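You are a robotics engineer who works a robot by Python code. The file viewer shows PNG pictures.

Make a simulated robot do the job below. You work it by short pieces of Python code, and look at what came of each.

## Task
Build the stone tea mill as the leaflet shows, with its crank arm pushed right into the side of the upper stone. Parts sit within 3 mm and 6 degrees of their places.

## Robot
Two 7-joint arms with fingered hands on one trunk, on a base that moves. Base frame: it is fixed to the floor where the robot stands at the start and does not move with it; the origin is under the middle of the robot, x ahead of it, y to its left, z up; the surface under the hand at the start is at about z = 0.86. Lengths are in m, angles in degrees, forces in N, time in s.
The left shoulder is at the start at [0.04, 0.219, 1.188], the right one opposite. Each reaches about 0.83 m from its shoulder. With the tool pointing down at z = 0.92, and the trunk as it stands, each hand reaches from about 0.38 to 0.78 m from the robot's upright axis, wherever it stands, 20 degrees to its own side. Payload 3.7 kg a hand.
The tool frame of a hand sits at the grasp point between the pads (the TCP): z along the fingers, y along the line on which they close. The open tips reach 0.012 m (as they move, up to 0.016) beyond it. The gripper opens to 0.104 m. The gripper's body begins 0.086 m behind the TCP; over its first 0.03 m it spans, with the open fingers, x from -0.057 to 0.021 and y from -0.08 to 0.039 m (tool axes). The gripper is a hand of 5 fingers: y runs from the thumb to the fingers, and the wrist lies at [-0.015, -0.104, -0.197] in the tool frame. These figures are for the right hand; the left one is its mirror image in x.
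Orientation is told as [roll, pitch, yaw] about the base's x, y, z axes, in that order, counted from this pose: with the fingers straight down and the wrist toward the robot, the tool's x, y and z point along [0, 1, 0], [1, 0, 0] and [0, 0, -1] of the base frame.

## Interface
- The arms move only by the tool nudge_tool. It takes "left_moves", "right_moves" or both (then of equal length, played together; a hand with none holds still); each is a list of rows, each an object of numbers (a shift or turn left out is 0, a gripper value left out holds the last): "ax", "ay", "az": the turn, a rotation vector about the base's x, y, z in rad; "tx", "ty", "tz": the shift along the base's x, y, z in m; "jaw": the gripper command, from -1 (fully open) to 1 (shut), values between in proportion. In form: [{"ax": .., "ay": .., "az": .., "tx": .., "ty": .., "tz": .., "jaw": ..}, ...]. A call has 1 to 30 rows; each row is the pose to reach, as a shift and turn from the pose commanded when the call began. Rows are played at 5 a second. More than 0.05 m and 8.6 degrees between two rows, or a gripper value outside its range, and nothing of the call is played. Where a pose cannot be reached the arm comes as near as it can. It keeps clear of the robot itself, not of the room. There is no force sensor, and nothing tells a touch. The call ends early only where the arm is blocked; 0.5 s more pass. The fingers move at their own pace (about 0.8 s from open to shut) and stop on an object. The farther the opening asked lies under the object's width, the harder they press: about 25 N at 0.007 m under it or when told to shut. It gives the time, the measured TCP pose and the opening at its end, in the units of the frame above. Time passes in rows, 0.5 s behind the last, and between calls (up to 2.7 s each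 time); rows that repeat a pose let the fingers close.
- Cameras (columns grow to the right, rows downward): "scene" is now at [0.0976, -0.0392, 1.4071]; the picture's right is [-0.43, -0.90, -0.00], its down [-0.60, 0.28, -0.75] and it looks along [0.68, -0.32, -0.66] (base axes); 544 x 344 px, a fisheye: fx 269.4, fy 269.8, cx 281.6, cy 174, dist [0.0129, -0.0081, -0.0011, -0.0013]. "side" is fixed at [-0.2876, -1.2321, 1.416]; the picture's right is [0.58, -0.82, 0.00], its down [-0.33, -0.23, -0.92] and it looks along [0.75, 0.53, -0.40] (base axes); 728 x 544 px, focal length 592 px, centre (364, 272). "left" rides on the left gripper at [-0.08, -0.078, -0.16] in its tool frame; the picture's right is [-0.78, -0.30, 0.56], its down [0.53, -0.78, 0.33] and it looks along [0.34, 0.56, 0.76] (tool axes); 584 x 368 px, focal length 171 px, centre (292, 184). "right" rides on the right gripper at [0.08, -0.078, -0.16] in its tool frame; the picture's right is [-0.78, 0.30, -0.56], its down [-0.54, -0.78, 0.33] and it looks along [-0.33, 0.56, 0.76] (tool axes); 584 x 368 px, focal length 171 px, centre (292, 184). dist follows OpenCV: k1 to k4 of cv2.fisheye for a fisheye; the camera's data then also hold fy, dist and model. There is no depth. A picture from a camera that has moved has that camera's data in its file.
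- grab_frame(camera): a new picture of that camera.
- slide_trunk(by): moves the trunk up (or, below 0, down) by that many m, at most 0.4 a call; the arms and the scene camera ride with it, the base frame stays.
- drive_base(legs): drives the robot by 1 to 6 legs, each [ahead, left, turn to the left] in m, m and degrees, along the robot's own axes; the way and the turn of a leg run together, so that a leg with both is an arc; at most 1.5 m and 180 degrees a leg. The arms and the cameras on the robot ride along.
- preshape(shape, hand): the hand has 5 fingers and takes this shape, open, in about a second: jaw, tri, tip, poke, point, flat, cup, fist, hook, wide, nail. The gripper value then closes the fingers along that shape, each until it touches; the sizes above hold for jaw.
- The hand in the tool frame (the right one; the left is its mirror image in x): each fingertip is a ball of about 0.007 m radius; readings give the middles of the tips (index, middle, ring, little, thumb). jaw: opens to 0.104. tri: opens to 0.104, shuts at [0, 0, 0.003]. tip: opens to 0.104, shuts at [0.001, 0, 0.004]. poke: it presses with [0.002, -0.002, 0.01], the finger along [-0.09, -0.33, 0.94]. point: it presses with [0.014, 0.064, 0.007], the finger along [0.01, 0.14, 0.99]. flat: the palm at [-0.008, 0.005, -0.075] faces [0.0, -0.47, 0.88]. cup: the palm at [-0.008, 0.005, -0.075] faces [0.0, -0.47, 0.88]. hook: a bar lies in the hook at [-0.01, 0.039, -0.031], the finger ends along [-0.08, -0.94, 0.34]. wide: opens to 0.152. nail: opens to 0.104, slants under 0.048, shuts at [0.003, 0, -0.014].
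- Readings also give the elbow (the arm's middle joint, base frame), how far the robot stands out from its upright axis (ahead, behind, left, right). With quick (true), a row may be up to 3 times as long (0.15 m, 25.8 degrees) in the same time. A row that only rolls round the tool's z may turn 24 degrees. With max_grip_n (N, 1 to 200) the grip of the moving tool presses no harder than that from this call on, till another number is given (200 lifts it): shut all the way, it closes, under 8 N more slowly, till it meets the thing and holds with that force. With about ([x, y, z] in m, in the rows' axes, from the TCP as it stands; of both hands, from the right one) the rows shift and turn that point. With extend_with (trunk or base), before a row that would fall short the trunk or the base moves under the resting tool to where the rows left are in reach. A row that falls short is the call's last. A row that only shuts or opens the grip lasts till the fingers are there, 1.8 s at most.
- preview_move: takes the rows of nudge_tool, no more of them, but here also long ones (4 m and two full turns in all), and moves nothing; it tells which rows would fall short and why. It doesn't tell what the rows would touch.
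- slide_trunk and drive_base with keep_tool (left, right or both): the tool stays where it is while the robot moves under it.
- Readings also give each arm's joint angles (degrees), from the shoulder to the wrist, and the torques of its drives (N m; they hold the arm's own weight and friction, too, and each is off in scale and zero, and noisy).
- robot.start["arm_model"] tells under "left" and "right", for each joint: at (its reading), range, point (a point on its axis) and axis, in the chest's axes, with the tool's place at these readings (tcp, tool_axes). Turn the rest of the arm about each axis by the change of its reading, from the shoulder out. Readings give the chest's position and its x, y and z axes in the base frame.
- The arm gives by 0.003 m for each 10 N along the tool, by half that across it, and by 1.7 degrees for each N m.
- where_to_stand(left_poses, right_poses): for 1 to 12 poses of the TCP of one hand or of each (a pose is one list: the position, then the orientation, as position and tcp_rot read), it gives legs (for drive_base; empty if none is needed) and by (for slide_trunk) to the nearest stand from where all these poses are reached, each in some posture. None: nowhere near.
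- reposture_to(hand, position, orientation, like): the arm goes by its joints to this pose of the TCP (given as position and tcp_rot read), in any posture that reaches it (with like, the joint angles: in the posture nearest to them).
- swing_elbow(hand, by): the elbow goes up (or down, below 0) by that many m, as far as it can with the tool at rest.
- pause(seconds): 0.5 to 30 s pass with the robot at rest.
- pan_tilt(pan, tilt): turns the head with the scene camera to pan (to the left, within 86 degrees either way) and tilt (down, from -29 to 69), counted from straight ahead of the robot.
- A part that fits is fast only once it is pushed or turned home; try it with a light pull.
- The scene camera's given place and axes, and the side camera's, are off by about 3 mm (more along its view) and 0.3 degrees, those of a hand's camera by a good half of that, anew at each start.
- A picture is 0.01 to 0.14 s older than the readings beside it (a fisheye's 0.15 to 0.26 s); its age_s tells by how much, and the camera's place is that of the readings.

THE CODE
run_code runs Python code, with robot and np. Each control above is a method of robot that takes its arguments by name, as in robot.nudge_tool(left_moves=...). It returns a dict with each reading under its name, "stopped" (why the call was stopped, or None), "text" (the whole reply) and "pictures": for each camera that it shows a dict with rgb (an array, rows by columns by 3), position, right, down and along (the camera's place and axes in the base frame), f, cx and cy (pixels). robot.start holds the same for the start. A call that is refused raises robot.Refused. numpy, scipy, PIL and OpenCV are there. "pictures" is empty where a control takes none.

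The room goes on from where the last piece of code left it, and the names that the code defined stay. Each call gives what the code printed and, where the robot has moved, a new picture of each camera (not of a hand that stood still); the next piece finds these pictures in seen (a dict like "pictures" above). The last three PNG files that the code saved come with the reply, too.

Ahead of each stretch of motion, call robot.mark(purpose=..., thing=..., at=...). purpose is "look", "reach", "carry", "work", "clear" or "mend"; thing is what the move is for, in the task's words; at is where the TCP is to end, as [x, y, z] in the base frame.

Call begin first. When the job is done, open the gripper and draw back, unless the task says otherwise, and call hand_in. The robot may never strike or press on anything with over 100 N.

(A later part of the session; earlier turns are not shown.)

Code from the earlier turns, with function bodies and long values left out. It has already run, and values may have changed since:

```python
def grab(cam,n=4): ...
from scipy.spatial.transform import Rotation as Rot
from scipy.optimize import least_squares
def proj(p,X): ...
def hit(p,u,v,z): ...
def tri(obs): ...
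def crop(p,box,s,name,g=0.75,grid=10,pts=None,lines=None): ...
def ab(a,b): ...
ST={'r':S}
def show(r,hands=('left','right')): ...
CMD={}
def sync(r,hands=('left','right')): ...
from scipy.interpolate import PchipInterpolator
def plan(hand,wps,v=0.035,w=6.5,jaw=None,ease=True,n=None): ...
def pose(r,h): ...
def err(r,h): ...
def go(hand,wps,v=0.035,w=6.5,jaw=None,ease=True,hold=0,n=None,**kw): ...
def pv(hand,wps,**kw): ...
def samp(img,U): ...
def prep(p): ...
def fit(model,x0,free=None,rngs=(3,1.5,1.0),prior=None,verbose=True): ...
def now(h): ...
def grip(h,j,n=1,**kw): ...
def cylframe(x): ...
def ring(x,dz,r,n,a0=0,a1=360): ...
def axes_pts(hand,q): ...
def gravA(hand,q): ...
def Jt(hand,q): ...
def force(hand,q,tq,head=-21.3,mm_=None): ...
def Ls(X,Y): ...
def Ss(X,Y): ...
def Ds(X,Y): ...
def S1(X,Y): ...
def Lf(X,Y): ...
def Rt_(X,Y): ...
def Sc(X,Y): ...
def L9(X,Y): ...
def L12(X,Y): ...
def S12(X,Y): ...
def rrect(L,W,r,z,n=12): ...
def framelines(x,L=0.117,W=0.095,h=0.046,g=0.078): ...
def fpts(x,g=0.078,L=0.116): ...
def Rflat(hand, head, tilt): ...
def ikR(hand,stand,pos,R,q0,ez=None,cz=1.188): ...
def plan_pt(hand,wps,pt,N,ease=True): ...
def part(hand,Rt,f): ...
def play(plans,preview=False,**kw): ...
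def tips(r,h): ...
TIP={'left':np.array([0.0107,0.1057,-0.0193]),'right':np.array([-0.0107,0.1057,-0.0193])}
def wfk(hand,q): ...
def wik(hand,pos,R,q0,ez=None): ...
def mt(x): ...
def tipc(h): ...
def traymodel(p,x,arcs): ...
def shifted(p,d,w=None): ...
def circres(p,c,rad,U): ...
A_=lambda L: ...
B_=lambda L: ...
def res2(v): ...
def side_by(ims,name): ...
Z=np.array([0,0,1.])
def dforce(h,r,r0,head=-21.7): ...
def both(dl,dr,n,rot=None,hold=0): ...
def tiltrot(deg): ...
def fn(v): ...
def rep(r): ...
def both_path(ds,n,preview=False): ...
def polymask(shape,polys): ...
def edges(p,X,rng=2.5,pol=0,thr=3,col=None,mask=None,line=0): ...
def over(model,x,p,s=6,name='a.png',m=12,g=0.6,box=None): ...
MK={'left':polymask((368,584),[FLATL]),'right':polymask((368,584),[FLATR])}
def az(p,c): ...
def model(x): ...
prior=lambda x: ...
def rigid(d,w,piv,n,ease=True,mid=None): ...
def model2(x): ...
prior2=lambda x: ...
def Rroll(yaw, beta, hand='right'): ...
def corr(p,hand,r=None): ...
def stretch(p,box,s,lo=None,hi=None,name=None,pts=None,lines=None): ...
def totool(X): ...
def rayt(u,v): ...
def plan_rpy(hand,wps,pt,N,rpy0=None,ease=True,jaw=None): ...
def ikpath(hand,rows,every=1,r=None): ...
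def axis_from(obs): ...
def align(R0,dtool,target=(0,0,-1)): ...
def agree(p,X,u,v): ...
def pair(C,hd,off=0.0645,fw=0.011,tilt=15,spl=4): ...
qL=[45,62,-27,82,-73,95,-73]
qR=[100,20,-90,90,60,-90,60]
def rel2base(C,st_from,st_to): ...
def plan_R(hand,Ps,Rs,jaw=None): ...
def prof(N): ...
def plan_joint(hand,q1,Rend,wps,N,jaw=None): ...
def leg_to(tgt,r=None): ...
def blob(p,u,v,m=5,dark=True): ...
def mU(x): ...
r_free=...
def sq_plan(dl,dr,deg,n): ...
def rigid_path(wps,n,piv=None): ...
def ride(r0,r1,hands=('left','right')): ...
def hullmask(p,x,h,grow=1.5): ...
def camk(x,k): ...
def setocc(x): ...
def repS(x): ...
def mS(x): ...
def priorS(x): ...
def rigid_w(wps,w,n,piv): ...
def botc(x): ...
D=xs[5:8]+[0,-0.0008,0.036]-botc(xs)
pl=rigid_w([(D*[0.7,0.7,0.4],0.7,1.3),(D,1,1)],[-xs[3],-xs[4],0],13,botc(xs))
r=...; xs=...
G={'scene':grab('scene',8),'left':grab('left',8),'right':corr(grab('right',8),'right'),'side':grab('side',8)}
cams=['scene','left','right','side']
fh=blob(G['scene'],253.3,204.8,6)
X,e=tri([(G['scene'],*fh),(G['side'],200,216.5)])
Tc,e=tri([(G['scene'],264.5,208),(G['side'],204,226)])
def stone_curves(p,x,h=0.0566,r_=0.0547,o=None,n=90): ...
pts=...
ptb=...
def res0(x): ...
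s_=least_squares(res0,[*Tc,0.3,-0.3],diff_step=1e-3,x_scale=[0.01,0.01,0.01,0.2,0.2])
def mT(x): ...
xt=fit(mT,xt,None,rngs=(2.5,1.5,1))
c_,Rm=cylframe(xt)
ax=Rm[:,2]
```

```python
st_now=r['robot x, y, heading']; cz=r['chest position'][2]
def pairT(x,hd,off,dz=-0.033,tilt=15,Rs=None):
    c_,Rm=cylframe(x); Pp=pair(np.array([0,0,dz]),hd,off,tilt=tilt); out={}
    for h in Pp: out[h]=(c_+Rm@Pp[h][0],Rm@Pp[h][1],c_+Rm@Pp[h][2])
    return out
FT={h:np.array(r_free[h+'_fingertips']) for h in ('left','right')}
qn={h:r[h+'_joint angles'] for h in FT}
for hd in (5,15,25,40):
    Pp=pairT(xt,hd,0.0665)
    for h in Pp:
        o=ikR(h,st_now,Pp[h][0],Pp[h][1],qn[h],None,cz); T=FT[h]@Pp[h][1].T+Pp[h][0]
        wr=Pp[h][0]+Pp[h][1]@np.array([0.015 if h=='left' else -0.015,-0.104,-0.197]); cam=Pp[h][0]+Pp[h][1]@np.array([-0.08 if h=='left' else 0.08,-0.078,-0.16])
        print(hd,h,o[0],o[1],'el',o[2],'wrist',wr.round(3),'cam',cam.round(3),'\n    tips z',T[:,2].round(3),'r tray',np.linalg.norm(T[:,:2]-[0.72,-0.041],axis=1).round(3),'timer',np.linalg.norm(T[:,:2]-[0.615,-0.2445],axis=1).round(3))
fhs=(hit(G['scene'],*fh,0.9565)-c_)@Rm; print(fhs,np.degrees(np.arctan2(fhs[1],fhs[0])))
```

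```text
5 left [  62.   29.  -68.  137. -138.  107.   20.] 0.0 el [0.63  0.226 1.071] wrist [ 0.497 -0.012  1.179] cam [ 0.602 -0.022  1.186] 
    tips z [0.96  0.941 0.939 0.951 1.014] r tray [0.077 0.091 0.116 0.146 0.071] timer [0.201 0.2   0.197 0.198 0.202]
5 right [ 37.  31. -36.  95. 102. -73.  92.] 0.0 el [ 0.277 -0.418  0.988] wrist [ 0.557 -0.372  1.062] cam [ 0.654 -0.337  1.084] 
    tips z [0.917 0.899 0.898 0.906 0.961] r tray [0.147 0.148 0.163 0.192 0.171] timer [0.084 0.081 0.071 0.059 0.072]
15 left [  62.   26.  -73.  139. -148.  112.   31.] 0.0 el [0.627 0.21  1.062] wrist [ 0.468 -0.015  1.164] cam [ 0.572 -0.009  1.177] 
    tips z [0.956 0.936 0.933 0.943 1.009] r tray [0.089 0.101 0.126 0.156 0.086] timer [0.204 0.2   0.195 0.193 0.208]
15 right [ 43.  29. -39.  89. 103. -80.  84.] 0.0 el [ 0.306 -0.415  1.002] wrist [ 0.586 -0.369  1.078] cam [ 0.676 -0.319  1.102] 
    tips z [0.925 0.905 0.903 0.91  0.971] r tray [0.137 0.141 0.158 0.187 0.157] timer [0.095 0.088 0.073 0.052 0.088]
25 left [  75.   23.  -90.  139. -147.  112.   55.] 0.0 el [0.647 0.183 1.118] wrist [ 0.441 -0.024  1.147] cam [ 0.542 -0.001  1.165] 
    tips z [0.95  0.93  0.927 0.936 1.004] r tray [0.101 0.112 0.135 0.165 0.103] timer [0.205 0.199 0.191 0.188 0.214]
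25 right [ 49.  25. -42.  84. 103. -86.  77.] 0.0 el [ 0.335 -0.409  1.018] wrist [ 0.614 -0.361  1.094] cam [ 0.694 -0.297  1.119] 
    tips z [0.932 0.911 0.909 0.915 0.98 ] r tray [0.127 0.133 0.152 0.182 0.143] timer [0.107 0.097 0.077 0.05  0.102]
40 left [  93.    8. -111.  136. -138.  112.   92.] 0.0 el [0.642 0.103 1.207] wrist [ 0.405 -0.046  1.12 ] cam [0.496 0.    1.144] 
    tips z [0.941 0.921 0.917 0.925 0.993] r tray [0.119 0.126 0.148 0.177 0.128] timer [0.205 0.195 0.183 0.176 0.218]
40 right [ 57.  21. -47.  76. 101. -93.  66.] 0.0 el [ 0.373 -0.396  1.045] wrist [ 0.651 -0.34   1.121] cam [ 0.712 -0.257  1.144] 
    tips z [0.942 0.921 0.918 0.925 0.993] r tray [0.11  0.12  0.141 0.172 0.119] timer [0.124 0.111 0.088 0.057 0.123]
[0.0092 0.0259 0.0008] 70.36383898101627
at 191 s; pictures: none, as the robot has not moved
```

```python
TM,e=tri([(G['scene'],319.2,183),(G['right'],500,83)]); print('timer top',TM,e, hit(G['scene'],315.3,207.5,0.864))
Cmid=c_-0.0283*ax
def grip_poses(C,hd,pitch,off,dzs=0.0,tilt=15):
    """pitch>0: wrists lean toward the robot; C: stone mid centre; the middle/ring pair is centred on C"""
    L=Rot.from_euler('z',hd,degrees=True).apply([0,1,0]); Rp=Rot.from_rotvec(-np.radians(pitch)*L).as_matrix()
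    Pp=pair(np.array([0,0,-0.005+dzs]),hd,off,tilt=tilt)
    return {h:(C+Rp@Pp[h][0],Rp@Pp[h][1],C+Rp@Pp[h][2]) for h in Pp}
def handpts(h):
    s=-1 if h=='left' else 1; f=np.array([0,0.882,0.471]); n=np.array([0,-0.471,0.882]); out=[]
    for tip,kx,L in zip(FT['right'][:4],(0.008,-0.010,-0.027,-0.043),(0.09,0.098,0.09,0.075)):
        kn=tip-L*f-0.004*n; kn[0]=kx
        out+=[np.r_[tip+(kn-tip)*u,0.008+0.003*u] for u in np.linspace(0,1,8)]
        out+=[np.r_[kn-f*u-0.004*n,0.017] for u in np.linspace(0.01,0.08,5)]
    out+=[np.r_[FT['right'][4]+u*np.array([-0.035,-0.085,-0.045]),0.011] for u in np.linspace(0,1,6)]
    A=np.array(out); A[:,0]*=s; return A
HP={h:handpts(h) for h in FT}
def cyl_clear(h,p,R,c,rad,ztop):
    X=HP[h][:,:3]@R.T+p; dr=np.linalg.norm(X[:,:2]-c[:2],axis=1)-rad; dz=X[:,2]-ztop
    return (np.where((dr>0)&(dz>0),np.hypot(dr,dz),np.maximum(dr,dz))-HP[h][:,3]).min()
for p1 in (0,12,18,24,32):
    for off in (0.0665,0.08):
        Pp=grip_poses(Cmid,39.7,p1,off); print(p1,off,'timer',round(cyl_clear('right',*Pp['right'][:2],TM,0.0135,TM[2]),3),'tray',[round(cyl_clear(h,*Pp[h][:2],np.array([0.72,-0.041]),0.095,0.889),3) for h in Pp])
RG=np.array(robot.start['arm_model']['right']['range']); RGL=np.array(robot.start['arm_model']['left']['range']); print(RGL)
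res_=[]
for a_ in (-0.33,-0.39):
  for b_ in (-0.25,-0.35,-0.45,-0.55):
    for hh in (-22,-5,10):
        st=list(np.array(ab(a_,b_))[:2])+[hh]; mg=[]; qs=[]
        for C,hd,pt in ((Cmid,39.7,18),(np.array([0.72,-0.041,0.985]),10,-14.5),(np.array([0.72,-0.041,0.945]),10,-14.5)):
            Pp=grip_poses(C,hd,pt,0.045,tilt=19)
            for h,q0,RR in (('left',qL,RGL),('right',qR,RG)):
                q,e,el=ikR(h,st,Pp[h][0],Pp[h][1],q0,1.14,cz); m=np.minimum(q-RR[:,0],RR[:,1]-q); m[3]=min(m[3],q[3]-20)
                mg.append(m.min()-e*3000); qs.append(q)
        res_.append((min(mg),a_,b_,hh,np.round(mg),qs))
res_.sort(key=lambda t:-t[0])
for t in res_[:6]: print(t[:5]); print(np.array(t[5]))
print([t[:5] for t in res_ if t[1:4]==(-0.33,-0.25,-22)])
```

```text
timer top [ 0.6192 -0.2432  0.9619] [-0.73  0.22  0.19 -0.07] [ 0.6219 -0.2477  0.864 ]
0 0.0665 timer 0.041 tray [np.float64(0.032), np.float64(0.028)]
0 0.08 timer 0.038 tray [np.float64(0.037), np.float64(0.032)]
12 0.0665 timer 0.031 tray [np.float64(0.034), np.float64(0.029)]
12 0.08 timer 0.029 tray [np.float64(0.04), np.float64(0.034)]
18 0.0665 timer 0.025 tray [np.float64(0.035), np.float64(0.03)]
18 0.08 timer 0.024 tray [np.float64(0.041), np.float64(0.035)]
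24 0.0665 timer 0.018 tray [np.float64(0.035), np.float64(0.031)]
24 0.08 timer 0.017 tray [np.float64(0.042), np.float64(0.036)]
32 0.0665 timer 0.008 tray [np.float64(0.036), np.float64(0.032)]
32 0.08 timer 0.008 tray [np.float64(0.043), np.float64(0.037)]
[[ -66.  170.]
 [ -23.  147.]
 [-147.  147.]
 [   2.  144.]
 [-164.  164.]
 [-115.  115.]
 [-172.  172.]]
(np.float64(17.0), -0.33, -0.35, 10, array([17., 40., 27., 20., 27., 27.]))
[[  79.   18.  -93.  121. -147.   72.   48.]
 [  71.   55.  -74.   92.  124.  -71.   84.]
 [  77.    8.  -53.   47.  -83.   88.  -45.]
 [  76.   23.  -52.   51.  104.  -95.  128.]
 [  78.   11.  -66.   47.  -72.   81.  -49.]
 [  77.   26.  -65.   51.  112.  -88.  123.]]
(np.float64(16.0), -0.33, -0.25, 10, array([16., 37., 29., 21., 31., 27.]))
[[  80.   -1.  -95.  115. -148.   81.   56.]
 [  58.   70.  -61.   98.  126.  -78.   77.]
 [  78.    6.  -64.   61.  -78.   77.  -31.]
 [  74.   42.  -57.   68.  114.  -94.  128.]
 [  79.    8.  -74.   60.  -71.   69.  -35.]
 [  74.   44.  -67.   68.  119.  -88.  123.]]
(np.float64(9.0), -0.33, -0.25, -5, array([14., 34., 45.,  9., 52., 17.]))
[[  80.   12.  -95.  125. -150.   90.   65.]
 [  74.   46.  -77.   83.  126.  -81.   74.]
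 [  77.   31.  -66.   82.  -75.   70.  -21.]
 [  77.   11.  -44.   42.   94. -106.  118.]
 [  77.   33.  -75.   81.  -72.   63.  -25.]
 [  77.   14.  -60.   42.  107.  -98.  114.]]
(np.float64(2.0), -0.39, -0.25, 10, array([18., 30.,  3.,  6.,  2., 14.]))
[[  80.   -4.  -93.  101. -146.   73.   49.]
 [  66.   63.  -66.   81.  127.  -85.   71.]
 [  79.  -20.   -6.   23. -134.   92.  -53.]
 [  75.   28.  -37.   41.   92. -109.  115.]
 [  76.  -19.  -13.   22. -128.   88.  -55.]
 [  75.   31.  -55.   40.  106. -101.  111.]]
(np.float64(-21.9), -0.33, -0.45, 10, array([ 22.,  42., -18., -20., -20., -22.]))
[[  78.   35.  -89.  122. -141.   60.   33.]
 [  76.   39.  -79.   80.  122.  -67.   88.]
 [  87.    0.  -18.    9. -117.   99.  -71.]
 [  87.   -4.   -9.    9.   54.  -96.  111.]
 [  84.    1.  -41.    8.  -95.   94.  -74.]
 [  84.   -4.  -19.    8.   64.  -93.  109.]]
(np.float64(-27.0), -0.33, -0.35, -5, array([ 11.,  39.,  36., -26.,  43., -27.]))
[[  78.   33.  -92.  133. -150.   80.   56.]
 [  77.   32.  -80.   76.  125.  -76.   79.]
 [  75.   37.  -61.   72.  -71.   79.  -34.]
 [  87.  -11.  -12.    8.   57. -101.  105.]
 [  76.   39.  -70.   72.  -66.   72.  -39.]
 [  84.  -11.  -22.    8.   65.  -97.  103.]]
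[(np.float64(-54.6), -0.33, -0.25, -22, array([  8.,  26.,  44., -54.,  44., -55.]))]
at 191 s; pictures: none, as the robot has not moved
```

```python
K1,e=tri([(G['scene'],354,178),(G['side'],244,219)]); print('knob1',K1,e); K2=hit(G['side'],288.5,232.5,K1[2]); print('knob2',K2)
st2=list(np.array(ab(-0.33,-0.30))[:2])+[10]
for h in FT: print(h,ikR(h,st2,CMD[h][0],CMD[h][1],qn[h],None,cz))
for p1 in (20,):
    Pp=grip_poses(Cmid,39.7,p1,0.045,tilt=19)
    for ez in (1.03,1.08,1.14): print(ikR('right',st2,*Pp['right'][:2],qR,ez,cz))
    for ez in (1.03,1.08,1.14): print(ikR('left',st2,*Pp['left'][:2],qL,ez,cz))
print(leg_to(st2))
```

```text
knob1 [ 0.5742 -0.2976  1.0004] [-0.04  0.83  0.6  -0.68]
knob2 [ 0.5614 -0.4386  1.0004]
left (array([ 77.,   9., -58.,  62., -84.,  85., -55.]), np.float64(0.0), array([0.485, 0.281, 1.136]))
right (array([ 58.,  48., -41., 101.,  91., -77., 152.]), np.float64(0.0), array([ 0.495, -0.422,  1.094]))
(array([ 36.,  47., -21.,  97., 103., -95.,  90.]), np.float64(0.0), array([ 0.442, -0.434,  1.03 ]))
(array([ 45.,  57., -40.,  97., 113., -83.,  86.]), np.float64(0.0), array([ 0.444, -0.465,  1.08 ]))
(array([ 65.,  64., -69.,  97., 126., -72.,  79.]), np.float64(0.0), array([ 0.45 , -0.483,  1.14 ]))
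(array([  57.,    6.,  -77.,  119., -159.,   89.,   31.]), np.float64(0.0), array([0.448, 0.256, 1.03 ]))
(array([  68.,    7.,  -85.,  119., -154.,   85.,   42.]), np.float64(0.0), array([0.471, 0.269, 1.08 ]))
(array([  80.,    7.,  -95.,  119., -149.,   78.,   53.]), np.float64(0.0), array([0.488, 0.272, 1.14 ]))
[-0.015991458409107814, -0.04681779638075438, 32.7]
at 191 s; pictures: none, as the robot has not moved
```

```python
def grip_poses2(x,hd,back,off,dzs=0.0,tilt=15):
    c_,Rm=cylframe(x); C=c_-0.0283*Rm[:,2]
    Pp=grip_poses(np.zeros(3),hd,-back,off,dzs,tilt)
    return {h:(C+Rm@Pp[h][0],Rm@Pp[h][1],C+Rm@Pp[h][2]) for h in Pp}
for hh in (8,12):
    st2=list(np.array(ab(-0.33,-0.30))[:2])+[hh]
    for hd in (33,37):
        Pp=grip_poses2(xt,hd,12.5,0.045,tilt=19)
        print(hh,hd,[ikR(h,st2,*Pp[h][:2],q0,1.08,cz)[:2] for h,q0 in (('left',qL),('right',qR))],round(cyl_clear('right',*grip_poses2(xt,hd,12.5,0.07)['right'][:2],TM,0.0135,TM[2]),3))
    for hf in (2,8):
        Pp=grip_poses(np.array([0.72,-0.041,0.97]),hf,-12.5,0.045,tilt=19)
        print('  place',hf,[ikR(h,st2,*Pp[h][:2],q0,1.12,cz)[:2] for h,q0 in (('left',qL),('right',qR))])
st2=list(np.array(ab(-0.33,-0.30))[:2])+[11]
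robot.mark(purpose="mend",thing="upper stone",at=[0.64,-0.13,1.01])
r=robot.drive_base(legs=[leg_to(st2)],keep_tool='both'); ST['r']=r; show(r); print(r['text'][-400:]); 
for h in FT: print(err(r,h))
sync(r)
```

```text
8 33 [(array([  68.,   10.,  -81.,  119., -148.,   83.,   33.]), np.float64(0.0)), (array([ 45.,  57., -42.,  97., 116., -78.,  88.]), np.float64(0.0))] 0.012
8 37 [(array([  68.,   10.,  -83.,  120., -152.,   84.,   39.]), np.float64(0.0)), (array([ 47.,  56., -43.,  96., 114., -82.,  86.]), np.float64(0.0))] 0.018
  place 2 [(array([ 73.,   5., -48.,  50., -89.,  91., -47.]), np.float64(0.0)), (array([ 70.,  36., -54.,  71., 106., -86., 136.]), np.float64(0.0))]
  place 8 [(array([ 74.,  11., -56.,  59., -83.,  83., -39.]), np.float64(0.0)), (array([ 71.,  31., -51.,  64., 105., -93., 129.]), np.float64(0.0))]
12 33 [(array([  68.,    6.,  -82.,  116., -147.,   81.,   31.]), np.float64(0.0)), (array([ 36.,  62., -33., 101., 116., -78.,  88.]), np.float64(0.0))] 0.012
12 37 [(array([  68.,    6.,  -84.,  117., -151.,   82.,   37.]), np.float64(0.0)), (array([ 39.,  60., -35.,  99., 115., -81.,  87.]), np.float64(0.0))] 0.018
  place 2 [(array([  73.,   -7.,  -33.,   41., -105.,   97.,  -53.]), np.float64(0.0)), (array([ 68.,  43., -53.,  76., 108., -85., 138.]), np.float64(0.0))]
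  place 8 [(array([ 74.,   3., -51.,  52., -88.,  86., -42.]), np.float64(0.0)), (array([ 69.,  39., -52.,  69., 107., -91., 131.]), np.float64(0.0))]
t 196.9 stopped None base [0.1933, -0.0317, 10.1] chest [0.1961, -0.0344, 1.1972]
left [0.7332, -0.0425, 1.0787] [-6.3, 76.9, 79.7] gap 0.0003 q [76.5, 10.0, -58.1, 65.7, -83.7, 85.3, -53.2] el [0.4915, 0.2825, 1.1349] tq [12.04, -0.41, 3.71, 1.47, 0.58, -0.27, -0.15]
right [0.7304, -0.0714, 1.0785] [9.3, 80.1, -91.7] gap 0.0961 q [56.8, 49.7, -40.8, 104.8, 91.1, -76.2, 154.6] el [0.4956, -0.4394, 1.0913] tq [11.95, 6.16, 6.23, 1.63, 0.32, 0.79, 0.06]
54.6]
right_joint torques: [11.95, 6.16, 6.23, 1.63, 0.32, 0.79, 0.06]
right_elbow: [0.4956, -0.4394, 1.0913]
trunk travel left (down, up): [-0.435, 0.037]
robot x, y, heading: [0.1933, -0.0317, 10.1]
stands out: [0.61, 0.318, 0.335, 0.534]
chest position: [0.1961, -0.0344, 1.1972]
chest axes: [[0.9841, 0.1775, -0.003], [-0.1775, 0.9841, 0.0013], [0.0032, -0.0007, 1.0]]
head pan, tilt: [0.0, 48.1]
(array([ -0.8, -10.1,   0.5]), array([ 0.19, -0.08, -0.81]))
(array([ -0.5, -10.2,  -0.8]), array([ 0.2 ,  0.03, -0.6 ]))
at 197 s; pictures: scene, right, left, side
```

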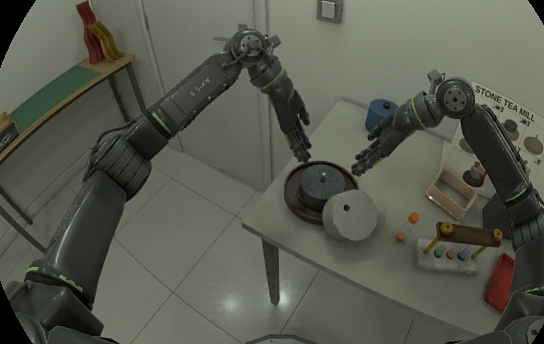

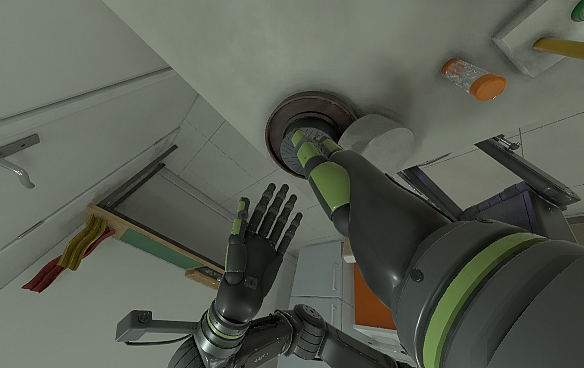

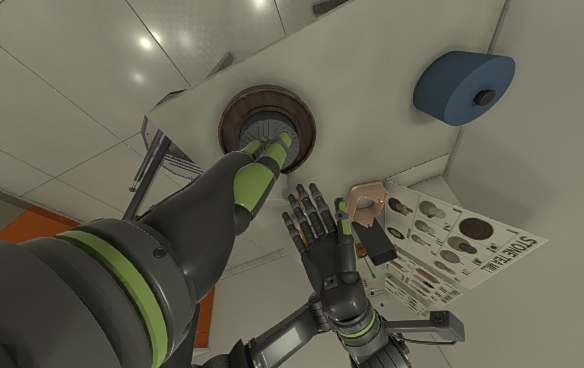

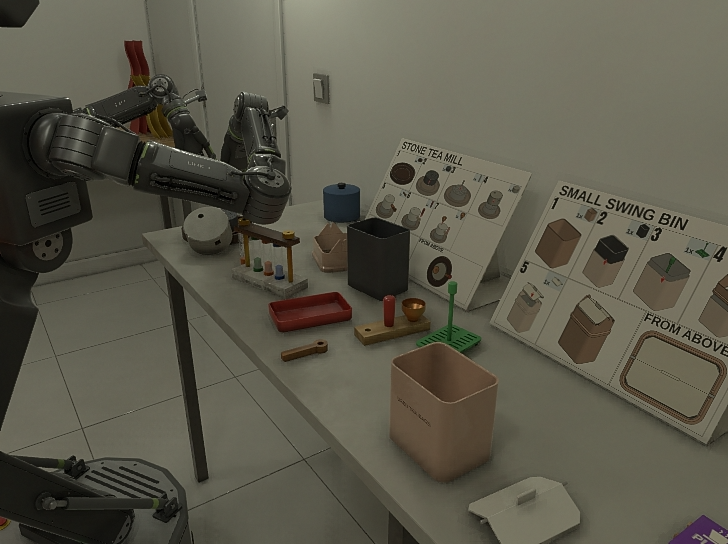

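```python
G={'scene':grab('scene',8),'left':grab('left',8),'right':corr(grab('right',8),'right'),'side':grab('side',8)}
def mT(x):
    return sum([stone_curves(shifted(G[c],np.zeros(3),x[5+3*k:8+3*k]),x,o=dict(mask=MK.get(c),thr=2.5)) for k,c in enumerate(('scene','right','side'))],[])
prT=lambda x:np.r_[x[5:]/np.array([0.005]*3+[0.003]*3+[0.004]*3),(ring(x,-0.0561,0.0544,200)[:,2].min()-0.863)/0.002]
xt2=fit(mT,np.r_[xt[:5],np.zeros(9)],None,rngs=(3,2,1.5,1),prior=prT)
c_,Rm=cylframe(xt2); ax=Rm[:,2]; print('axis',ax,'tilt',np.degrees(np.arccos(ax[2])),'toward',np.degrees(np.arctan2(ax[1],ax[0])),'mid',c_-0.0283*ax)
side_by([over(mT,xt2,G['scene'],8,None),over(mT,xt2,G['right'],6,None)],'a.png'); over(mT,xt2,G['side'],10,'b.png')
st_now=r['robot x, y, heading']; cz=r['chest position'][2]
def cmdcheck():
    g=robot.preview_move(left_moves=[{}],right_moves=[{}]); print(g['text'])
    for h in ('left','right'): print(h,'mine',(np.array(ST['r'][h+'_fingertips'])@CMD[h][1].T+CMD[h][0]).round(3).tolist())
cmdcheck()
```

```text
fit [ 0.6178 -0.1186  0.9418  0.319  -0.4485 -0.0035  0.0005 -0.0009  0.0001  0.0001  0.0011 -0.     -0.0004 -0.0034] n 370 mad px 0.25 sd [0.0003 0.0004 0.0005 0.0024 0.0027 0.0014 0.0009 0.0016 0.0008 0.0007 0.0017 0.0007 0.0008 0.0004]
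axis [-0.4262 -0.3031  0.8523] tilt 31.5322240329328 toward -144.57387023948218 mid [ 0.6299 -0.11    0.9177]
every row is in reach
left fingertips at the last pose, as now bent (base frame): [[0.75, 0.006, 0.991], [0.727, 0.004, 0.979], [0.705, 0.007, 0.988], [0.683, 0.017, 1.011], [0.778, 0.016, 1.035]]
right fingertips at the last pose, as now bent (base frame): [[0.737, -0.11, 0.988], [0.715, -0.104, 0.977], [0.693, -0.102, 0.985], [0.669, -0.106, 1.008], [0.761, -0.131, 1.031]]
left mine [[0.749, 0.003, 0.991], [0.728, 0.0, 0.979], [0.706, 0.004, 0.988], [0.684, 0.013, 1.012], [0.779, 0.012, 1.035]]
right mine [[0.737, -0.113, 0.989], [0.715, -0.107, 0.978], [0.693, -0.105, 0.986], [0.669, -0.11, 1.008], [0.761, -0.134, 1.031]]
at 197 s; pictures: scene, side, a.png, b.png
```

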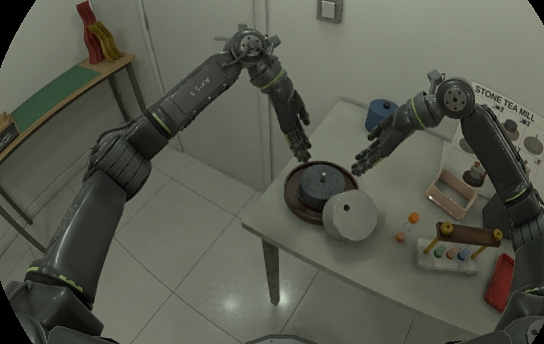

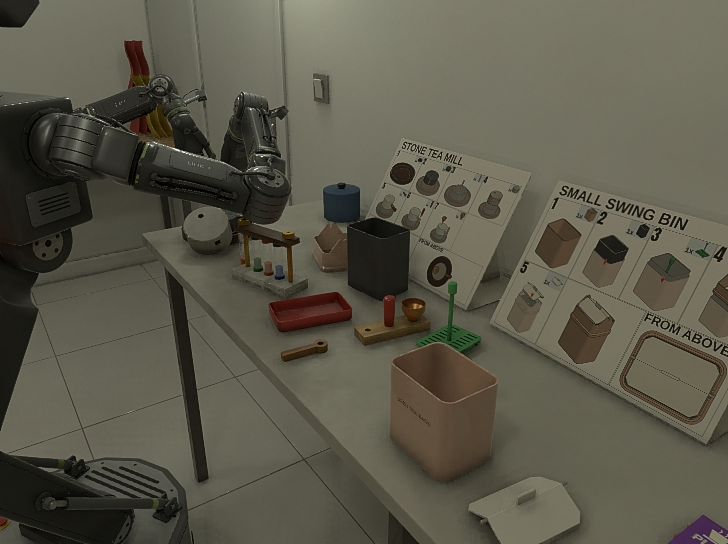

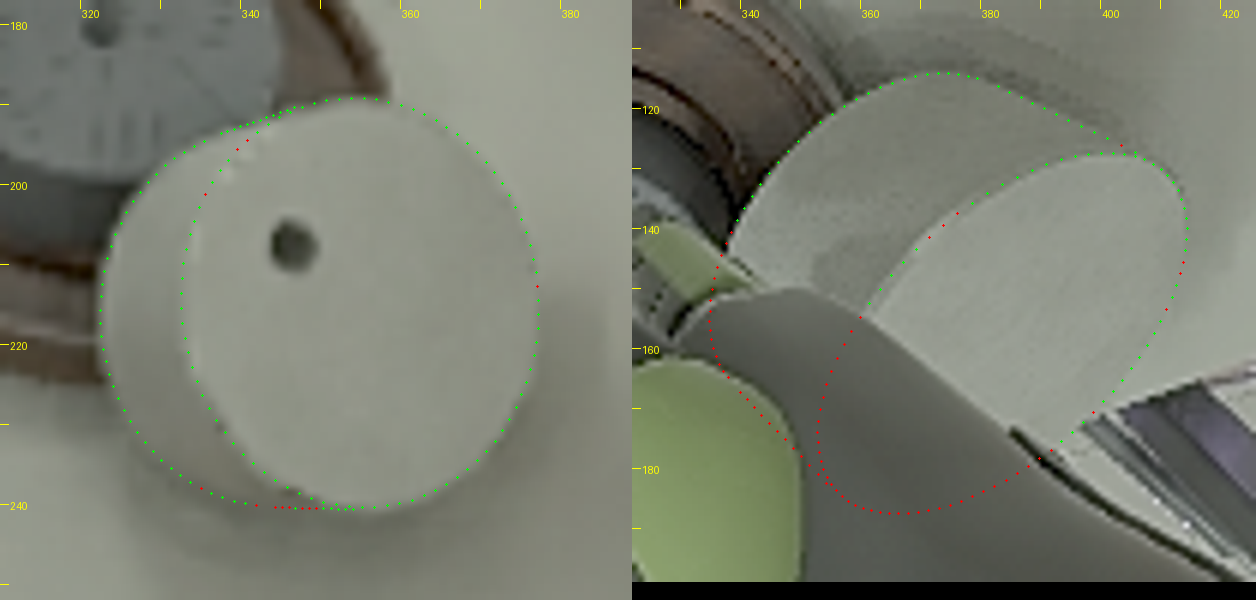

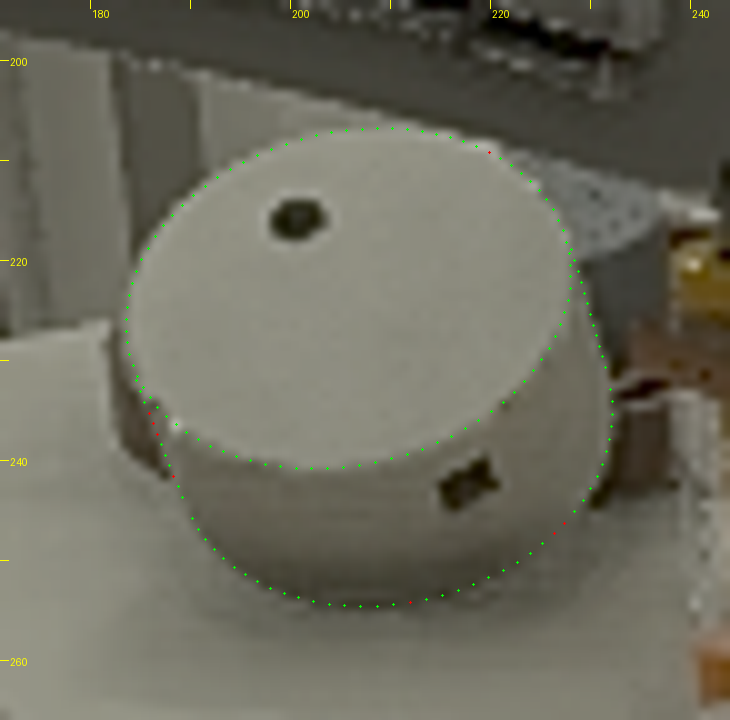

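```python
for h in FT: CMD[h]=(CMD[h][0]+[0,0.0032,-0.0004],CMD[h][1])
def stone_clear(h,p,R,x,hh=0.0566,rad=0.0547):
    c_,Rm=cylframe(x); X=(HP[h][:,:3]@R.T+p-c_)@Rm; dr=np.linalg.norm(X[:,:2],axis=1)-rad; dz=np.maximum(X[:,2],-hh-X[:,2])
    return (np.where((dr>0)&(dz>0),np.hypot(dr,dz),np.maximum(dr,dz))-HP[h][:,3]).min()
def poses_of(h,rows):
    p0,Rc=CMD[h]; return [(p0+[w['tx'],w['ty'],w['tz']],Rot.from_rotvec([w['ax'],w['ay'],w['az']]).as_matrix()@Rc) for w in rows]
HD=38; BACK=13
P=grip_poses2(xt2,HD,BACK,0.0675); Pm=grip_poses2(xt2,HD,BACK,0.082)
LF=(P['left'][2]-P['right'][2]); LF/=np.linalg.norm(LF); UP=cylframe(xt2)[1]@Rot.from_rotvec(np.radians(BACK)*Rot.from_euler('z',HD,degrees=True).apply([0,1,0])).apply([0,0,1]); FW=np.cross(LF,UP); print(FW,LF,UP)
pl={}
for h in P:
    t0=tipc(h); t1=Pm[h][2]+Z*0.06+0.005*FW
    pl[h]=plan_pt(h,[(t0*0.5+t1*0.5+Z*0.018,part(h,P[h][1],0.5),4),(t1,part(h,P[h][1],0.92),4),(P[h][2],P[h][1],4.5)],TIP[h],16)
    ps_=poses_of(h,pl[h][0])
    print(' stone',np.round([stone_clear(h,p,R,xt2) for p,R in ps_],3)); print(' timer',np.round([cyl_clear(h,p,R,TM,0.0135,TM[2]) for p,R in ps_],3)); print(' lower',np.round(min(cyl_clear(h,p,R,np.array([0.72,-0.041]),0.055,0.942) for p,R in ps_),3))
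    ikpath(h,pl[h][0],5)
play(pl,preview=True); print(P['left'][2],P['right'][2])
```

```text
[0.7466 0.5848 0.3173] [-0.6103  0.7919 -0.0235] [-0.265  -0.1761  0.948 ]
left max step 0.019 5.5
 stone [0.09  0.083 0.073 0.064 0.056 0.049 0.044 0.041 0.037 0.032 0.026 0.02  0.012 0.008 0.007 0.006]
 timer [0.241 0.232 0.223 0.215 0.207 0.2   0.193 0.188 0.183 0.179 0.175 0.17  0.166 0.163 0.16  0.159]
 lower 0.032
0 [ 0.727 -0.041  1.081] [-10.  77.  78.] [ 76.  11. -58.  70. -85.  83. -49.] 0.0 el [0.488 0.291 1.131] cam [0.806 0.094 1.197]
5 [ 0.657 -0.062  1.094] [-41.  73.  72.] [  72.   19.  -63.  111. -113.   76.    2.] 0.0 el [0.467 0.331 1.114] cam [0.657 0.087 1.22 ]
10 [ 0.603 -0.081  1.066] [-59.  69.  72.] [  69.   12.  -73.  127. -141.   91.   34.] 0.0 el [0.476 0.289 1.09 ] cam [0.545 0.057 1.192]
15 [ 0.608 -0.092  1.014] [-62.  69.  72.] [  63.   10.  -81.  123. -152.   88.   37.] 0.0 el [0.465 0.281 1.059] cam [0.543 0.043 1.139]
right max step 0.015 5.3
 stone [0.026 0.028 0.03  0.033 0.035 0.036 0.038 0.039 0.038 0.034 0.029 0.022 0.015 0.011 0.008 0.006]
 timer [0.128 0.121 0.113 0.105 0.096 0.086 0.075 0.063 0.053 0.047 0.041 0.034 0.03  0.026 0.024 0.023]
 lower 0.032
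0 [ 0.726 -0.071  1.082] [ 15.  80. -84.] [ 57.  50. -40. 103.  93. -77. 150.] 0.0 el [ 0.495 -0.436  1.094] cam [ 0.779 -0.225  1.189]
5 [ 0.684 -0.105  1.097] [ 50.  75. -27.] [ 55.  54. -35. 101. 105. -85. 121.] 0.0 el [ 0.482 -0.453  1.099] cam [ 0.775 -0.231  1.215]
10 [ 0.651 -0.139  1.069] [56. 68. -5.] [ 50.  57. -34.  99. 110. -90.  98.] 0.0 el [ 0.464 -0.467  1.095] cam [ 0.76  -0.236  1.2  ]
15 [ 0.639 -0.132  1.015] [56. 67. -3.] [ 43.  57. -35. 101. 107. -85.  92.] 0.0 el [ 0.45  -0.47   1.077] cam [ 0.749 -0.225  1.147]
every row is in reach
left fingertips at the last pose, as now bent (base frame): [[0.609, -0.034, 0.932], [0.598, -0.049, 0.915], [0.579, -0.064, 0.917], [0.552, -0.076, 0.932], [0.609, -0.014, 0.981]]
right fingertips at the last pose, as now bent (base frame): [[0.697, -0.148, 0.936], [0.681, -0.157, 0.918], [0.662, -0.172, 0.919], [0.642, -0.193, 0.935], [0.716, -0.151, 0.986]]
[ 0.5982 -0.0492  0.9148] [ 0.6806 -0.1561  0.918 ]
at 197 s; pictures: scene, side
```

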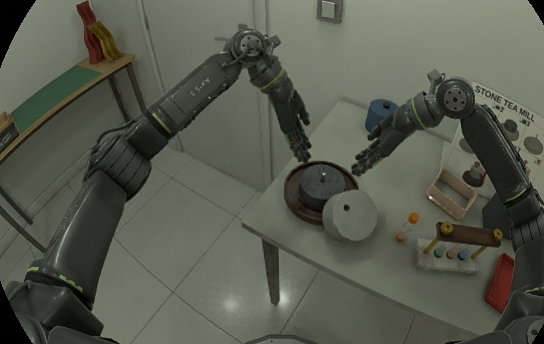

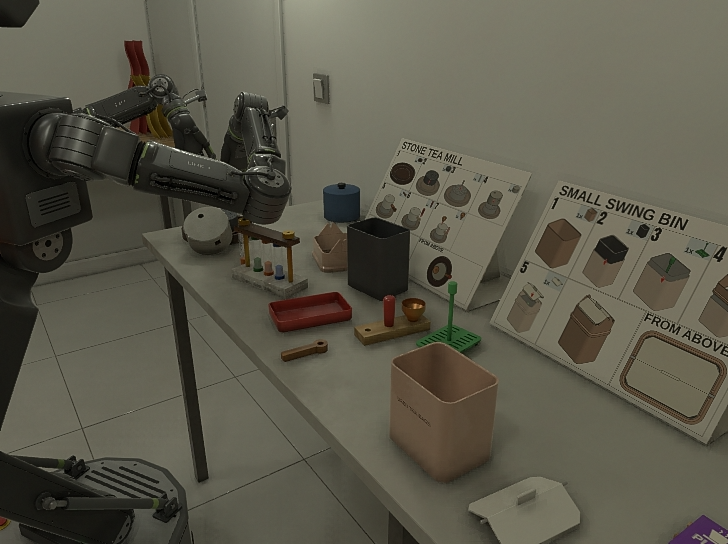

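```python
r=play(pl); r_free=r
Cs=cylframe(xt2)[0]-0.0283*cylframe(xt2)[1][:,2]; Bs=cylframe(xt2)[1]@Rot.from_euler('z',HD,degrees=True).as_matrix()
for h in P: print(h,((tips(r,h)-Cs)@Bs).round(4))
G={'scene':grab('scene',4),'side':grab('side',4)}
crop(G['scene'],(280,140,440,270),7,'a.png',g=0.7,pts=list(tips(r,'left'))+list(tips(r,'right')))
crop(G['side'],(150,150,320,290),6,'b.png',g=0.6,pts=list(tips(r,'left'))+list(tips(r,'right')))
```

```text
left err [-2.1  0.5  0.5] [ 0.09  0.22 -0.42]
right err [ 0.5 -0.5 -0.2] [ 0.2   0.32 -0.35]
t 201.1 stopped None base [0.1933, -0.0317, 10.1] chest [0.1964, -0.0358, 1.1975]
left [0.6058, -0.0913, 1.0141] [-60.9, 69.0, 72.6] gap 0.0003 q [66.1, 11.8, -82.6, 124.8, -150.6, 86.5, 39.2] el [0.47, 0.284, 1.0759] tq [7.81, -1.43, 4.43, 1.5, -0.97, -0.23, -0.18]
right [0.6396, -0.1328, 1.0146] [56.3, 67.7, -2.4] gap 0.0961 q [42.7, 56.6, -34.6, 101.5, 106.2, -84.8, 93.5] el [0.4524, -0.473, 1.0748] tq [10.85, 8.58, 5.93, 2.32, 0.62, 0.56, 0.03]
left [[ 0.0318  0.0745 -0.0003]
 [ 0.0088  0.0688 -0.0068]
 [-0.0109  0.0699  0.0079]
 [-0.0271  0.0758  0.0363]
 [ 0.07    0.0879  0.0347]]
right [[ 0.0332 -0.0719 -0.0022]
 [ 0.0086 -0.0683 -0.0072]
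 [-0.0109 -0.0685  0.0064]
 [-0.027  -0.0746  0.0345]
 [ 0.07   -0.0874  0.0325]]
at 201 s; pictures: scene, right, left, side, a.png, b.png
```

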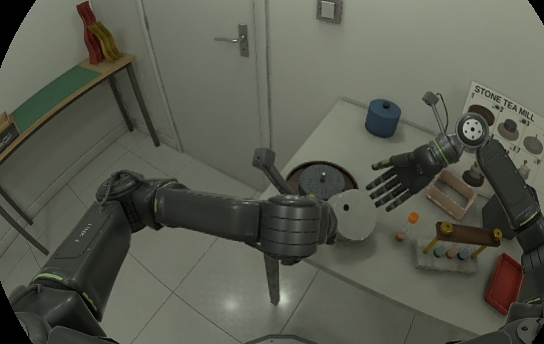

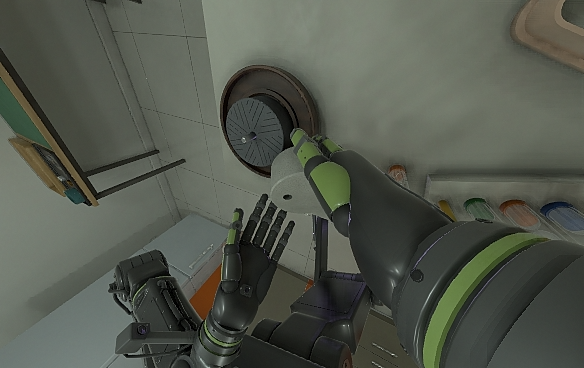

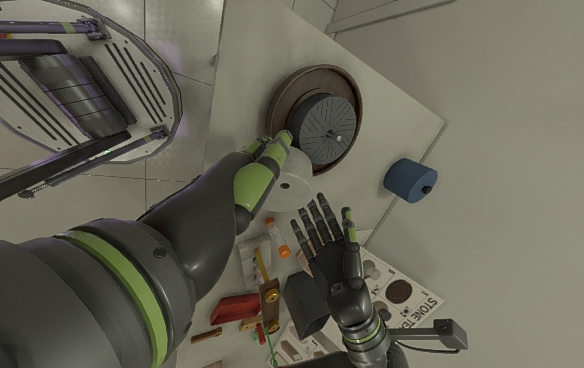

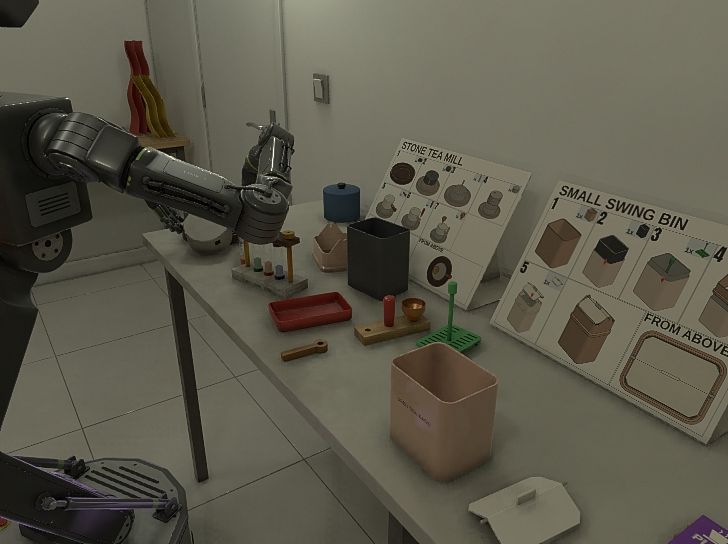

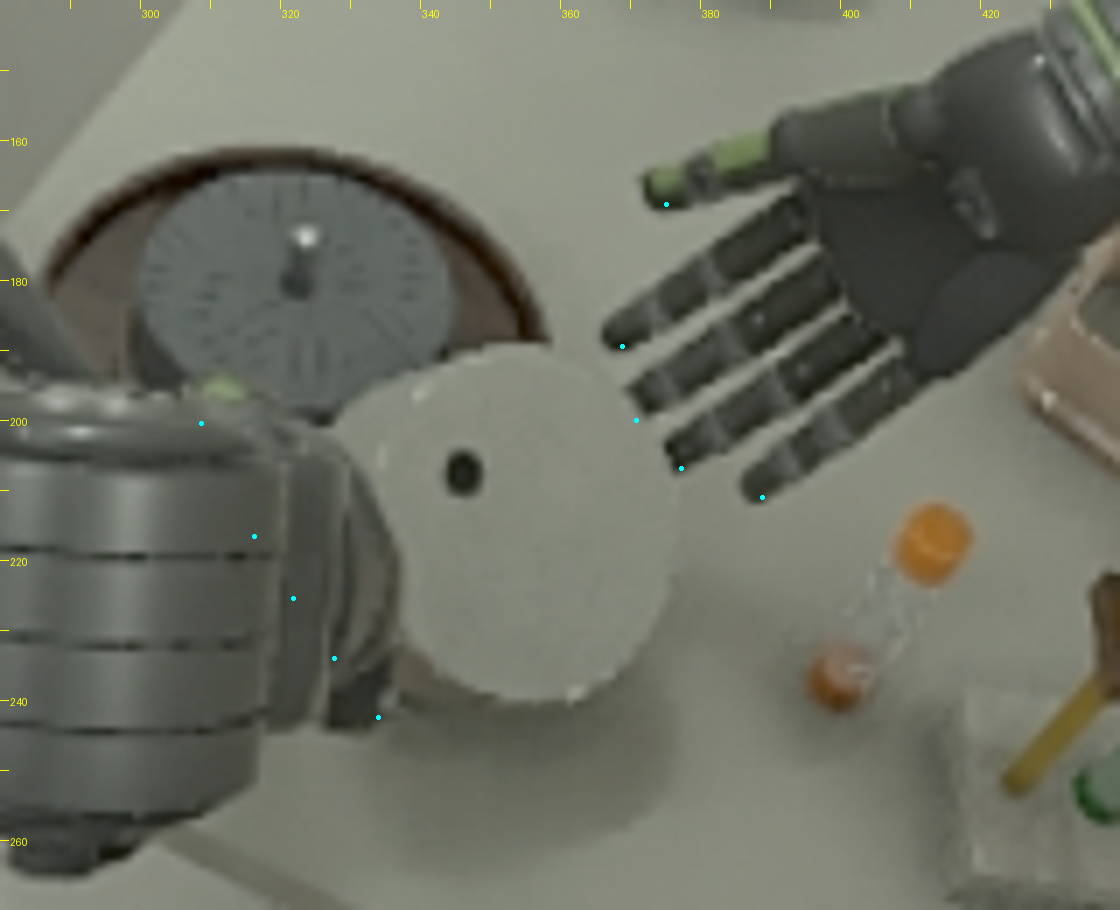

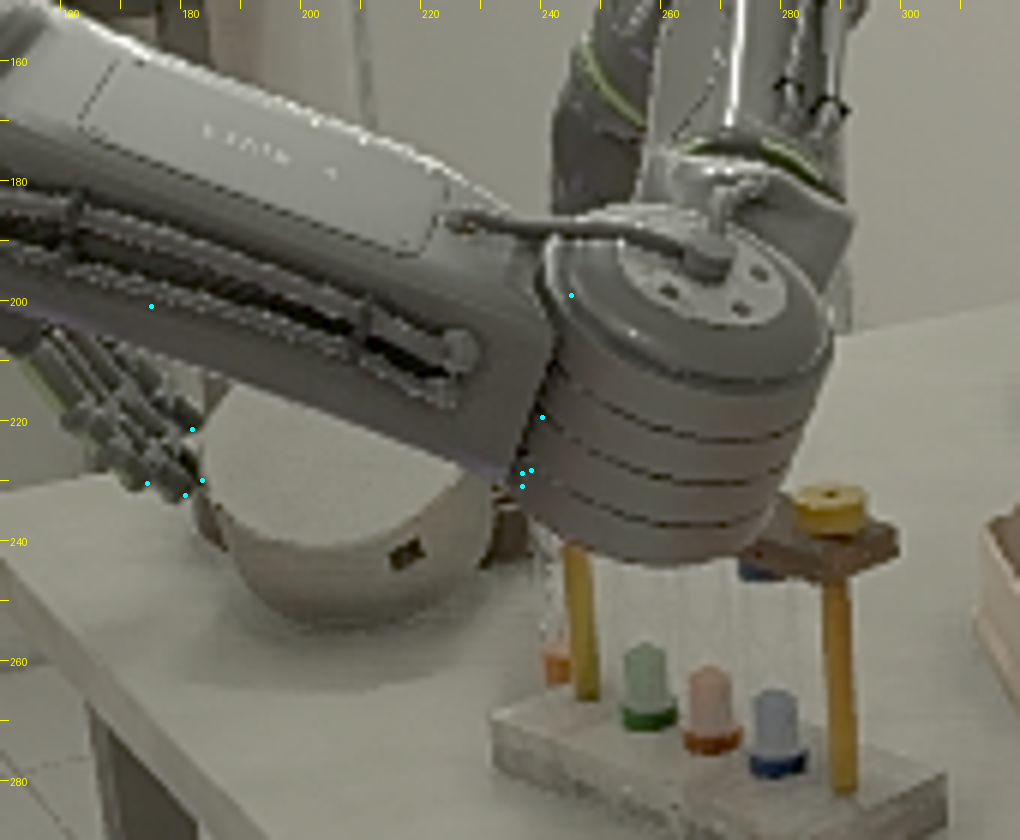

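```python
G={'scene':grab('scene',6),'left':grab('left',8),'right':corr(grab('right',8),'right')}
cams3=('scene','left','right')
def mT3(x):
    return sum([stone_curves(shifted(G[c],x[14+3*k:17+3*k],x[5+3*k:8+3*k]),x,o=dict(mask=MK.get(c) if c!='scene' else MS,thr=2.5)) for k,c in enumerate(cams3)],[])
MS=np.zeros((344,544),np.uint8); MS[196:260,200:340]=1
BF={'scene':blob(G['scene'],346,207.5,6),'left':blob(G['left'],285,186,6),'right':blob(G['right'],287.5,197.5,6)}
def prT3(x):
    c_,Rm=cylframe(x); fh=c_+Rm@np.array([x[23],x[24],0])
    return np.concatenate([x[5:14]/np.array([0.006]*3+[0.004]*6),x[14:23]/np.array([0.003]*3+[0.0015]*6)]+[3*(proj(shifted(G[c],x[14+3*k:17+3*k],x[5+3*k:8+3*k]),fh)-BF[c]) for k,c in enumerate(cams3)])
xt3=fit(mT3,np.r_[xt2[:5],np.zeros(18),0.009,0.026],None,rngs=(3,2,1.5,1),prior=prT3)
Cs=cylframe(xt3)[0]-0.0283*cylframe(xt3)[1][:,2]; Bs=cylframe(xt3)[1]@Rot.from_euler('z',HD,degrees=True).as_matrix(); print(Cs,'feed heading',np.degrees(np.arctan2(xt3[24],xt3[23])))
for h in P: print(h,((tips(r,h)-Cs)@Bs).round(4)[:3])
side_by([over(mT3,xt3,G[c],6,None) for c in ('left','right')],'a.png')
```

```text
fit [ 0.6157 -0.119   0.9376  0.3546 -0.4386 -0.0005  0.0055 -0.0009 -0.0006  0.     -0.      0.0025  0.0001 -0.0002 -0.0005 -0.0005 -0.0008  0.0001
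 -0.0002 -0.0001  0.      0.0004  0.0004  0.0085  0.0274] n 211 mad px 0.18 sd [0.0004 0.0005 0.0005 0.0038 0.0023 0.0014 0.0019 0.0017 0.0012 0.001  0.001  0.0027 0.001  0.001  0.0008 0.0008 0.001  0.0003 0.0004 0.0004 0.0003
 0.0006 0.0005 0.0002 0.0003]
[ 0.6275 -0.1095  0.9137] feed heading 72.83746592756384
left [[ 0.0345  0.0729 -0.0006]
 [ 0.0115  0.0668 -0.0066]
 [-0.0081  0.0682  0.0083]]
right [[ 0.0372 -0.0735  0.0021]
 [ 0.0126 -0.0703 -0.0026]
 [-0.0067 -0.0702  0.0113]]
at 201 s; pictures: a.png
```

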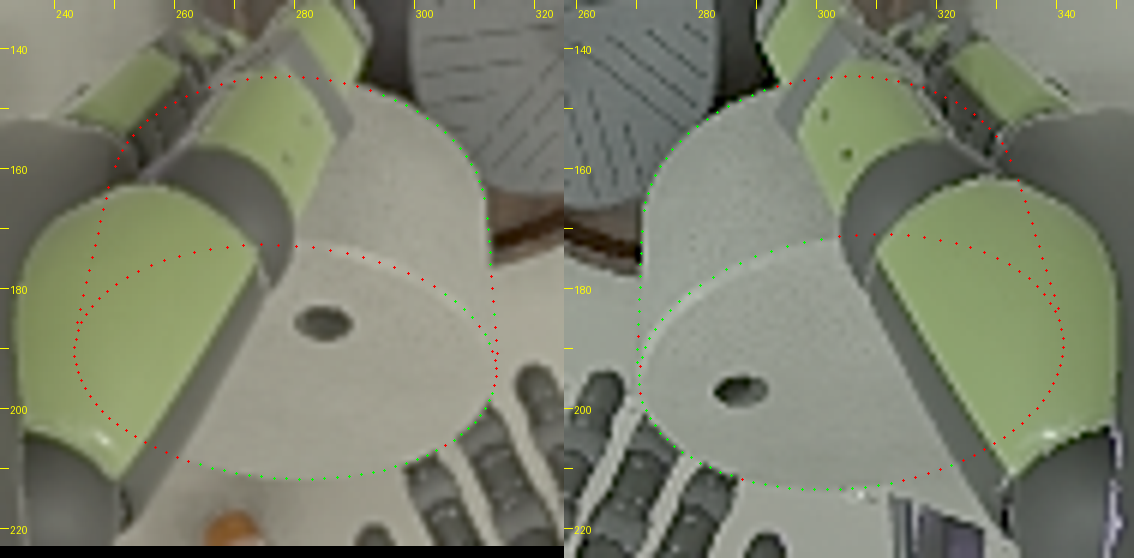

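```python
def tiltrot(deg): return {'left':-np.radians(deg)*FW,'right':np.radians(deg)*FW}
r=play(sq_plan(-0.026*LF-0.0015*Bs[:,0],0.029*LF-0.002*Bs[:,0]-0.003*Bs[:,2],4,7))
rep(r)
for h in P: print(h,((tips(r,h)-Cs)@Bs).round(4)[:3])
b2={c:blob(grab(c,2),*BF[c],8) for c in ('scene',)}; print(BF['scene'],b2)
if not r['stopped'] and np.linalg.norm(np.subtract(BF['scene'],b2['scene']))<2.5:
    r=both(-0.016*LF,0.016*LF,5,tiltrot(4.3)); rep(r)
    for h in P: print(h,((tips(r,h)-Cs)@Bs).round(4)[:3])
```

```text
left max step 0.004 1.6
right max step 0.004 1.6
left err [-3.6  4.5 -1.7] [2.72 1.75 0.1 ]
right err [ 4.4 -5.8  2.5] [-2.06 -1.74 -0.48]
t 203.0 stopped None base [0.1933, -0.0316, 10.1] chest [0.1926, -0.0345, 1.198]
left [0.6141, -0.1036, 1.0141] [-63.3, 69.1, 69.6] gap 0.0003 q [66.1, 10.1, -82.9, 122.0, -151.4, 84.5, 38.2] el [0.4726, 0.2776, 1.0699] tq [8.91, -7.03, 5.28, -0.11, -3.02, -2.34, -0.06]
right [0.6292, -0.1212, 1.0157] [58.2, 68.0, 0.5] gap 0.0961 q [42.1, 55.9, -34.8, 103.2, 106.3, -84.0, 94.4] el [0.4491, -0.4691, 1.0682] tq [8.29, 2.1, 2.54, 5.12, 3.05, 0.34, 0.14]
left (array([-8.3, 11.6,  3.3]), array([-0.15, -3.2 , -0.83, -0.07, -0.32,  0.2 ,  0.15])) n defl [ 0.     -0.0069 -0.006 ] tips [ 0.6039 -0.0554  0.9131] [ 0.5849 -0.0697  0.9144]
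right (array([  4.8, -11.2,   4.2]), array([ 0.59, -0.94,  0.04, -0.28, -0.03, -0.04,  0.06])) n defl [ 0.     -0.006  -0.0063] tips [ 0.675  -0.1467  0.9156] [ 0.6568 -0.1624  0.918 ]
left [[ 0.0344  0.0565 -0.0008]
 [ 0.0119  0.0571 -0.0089]
 [-0.0075  0.0576  0.005 ]]
right [[ 0.0377 -0.0562  0.0024]
 [ 0.0134 -0.0586 -0.0057]
 [-0.0056 -0.0596  0.0092]]
(np.float64(346.2590430076901), np.float64(207.65465679293646)) {'scene': (np.float64(343.18055452038465), np.float64(209.8921144816278))}
at 203 s; pictures: scene, right, left, side
```

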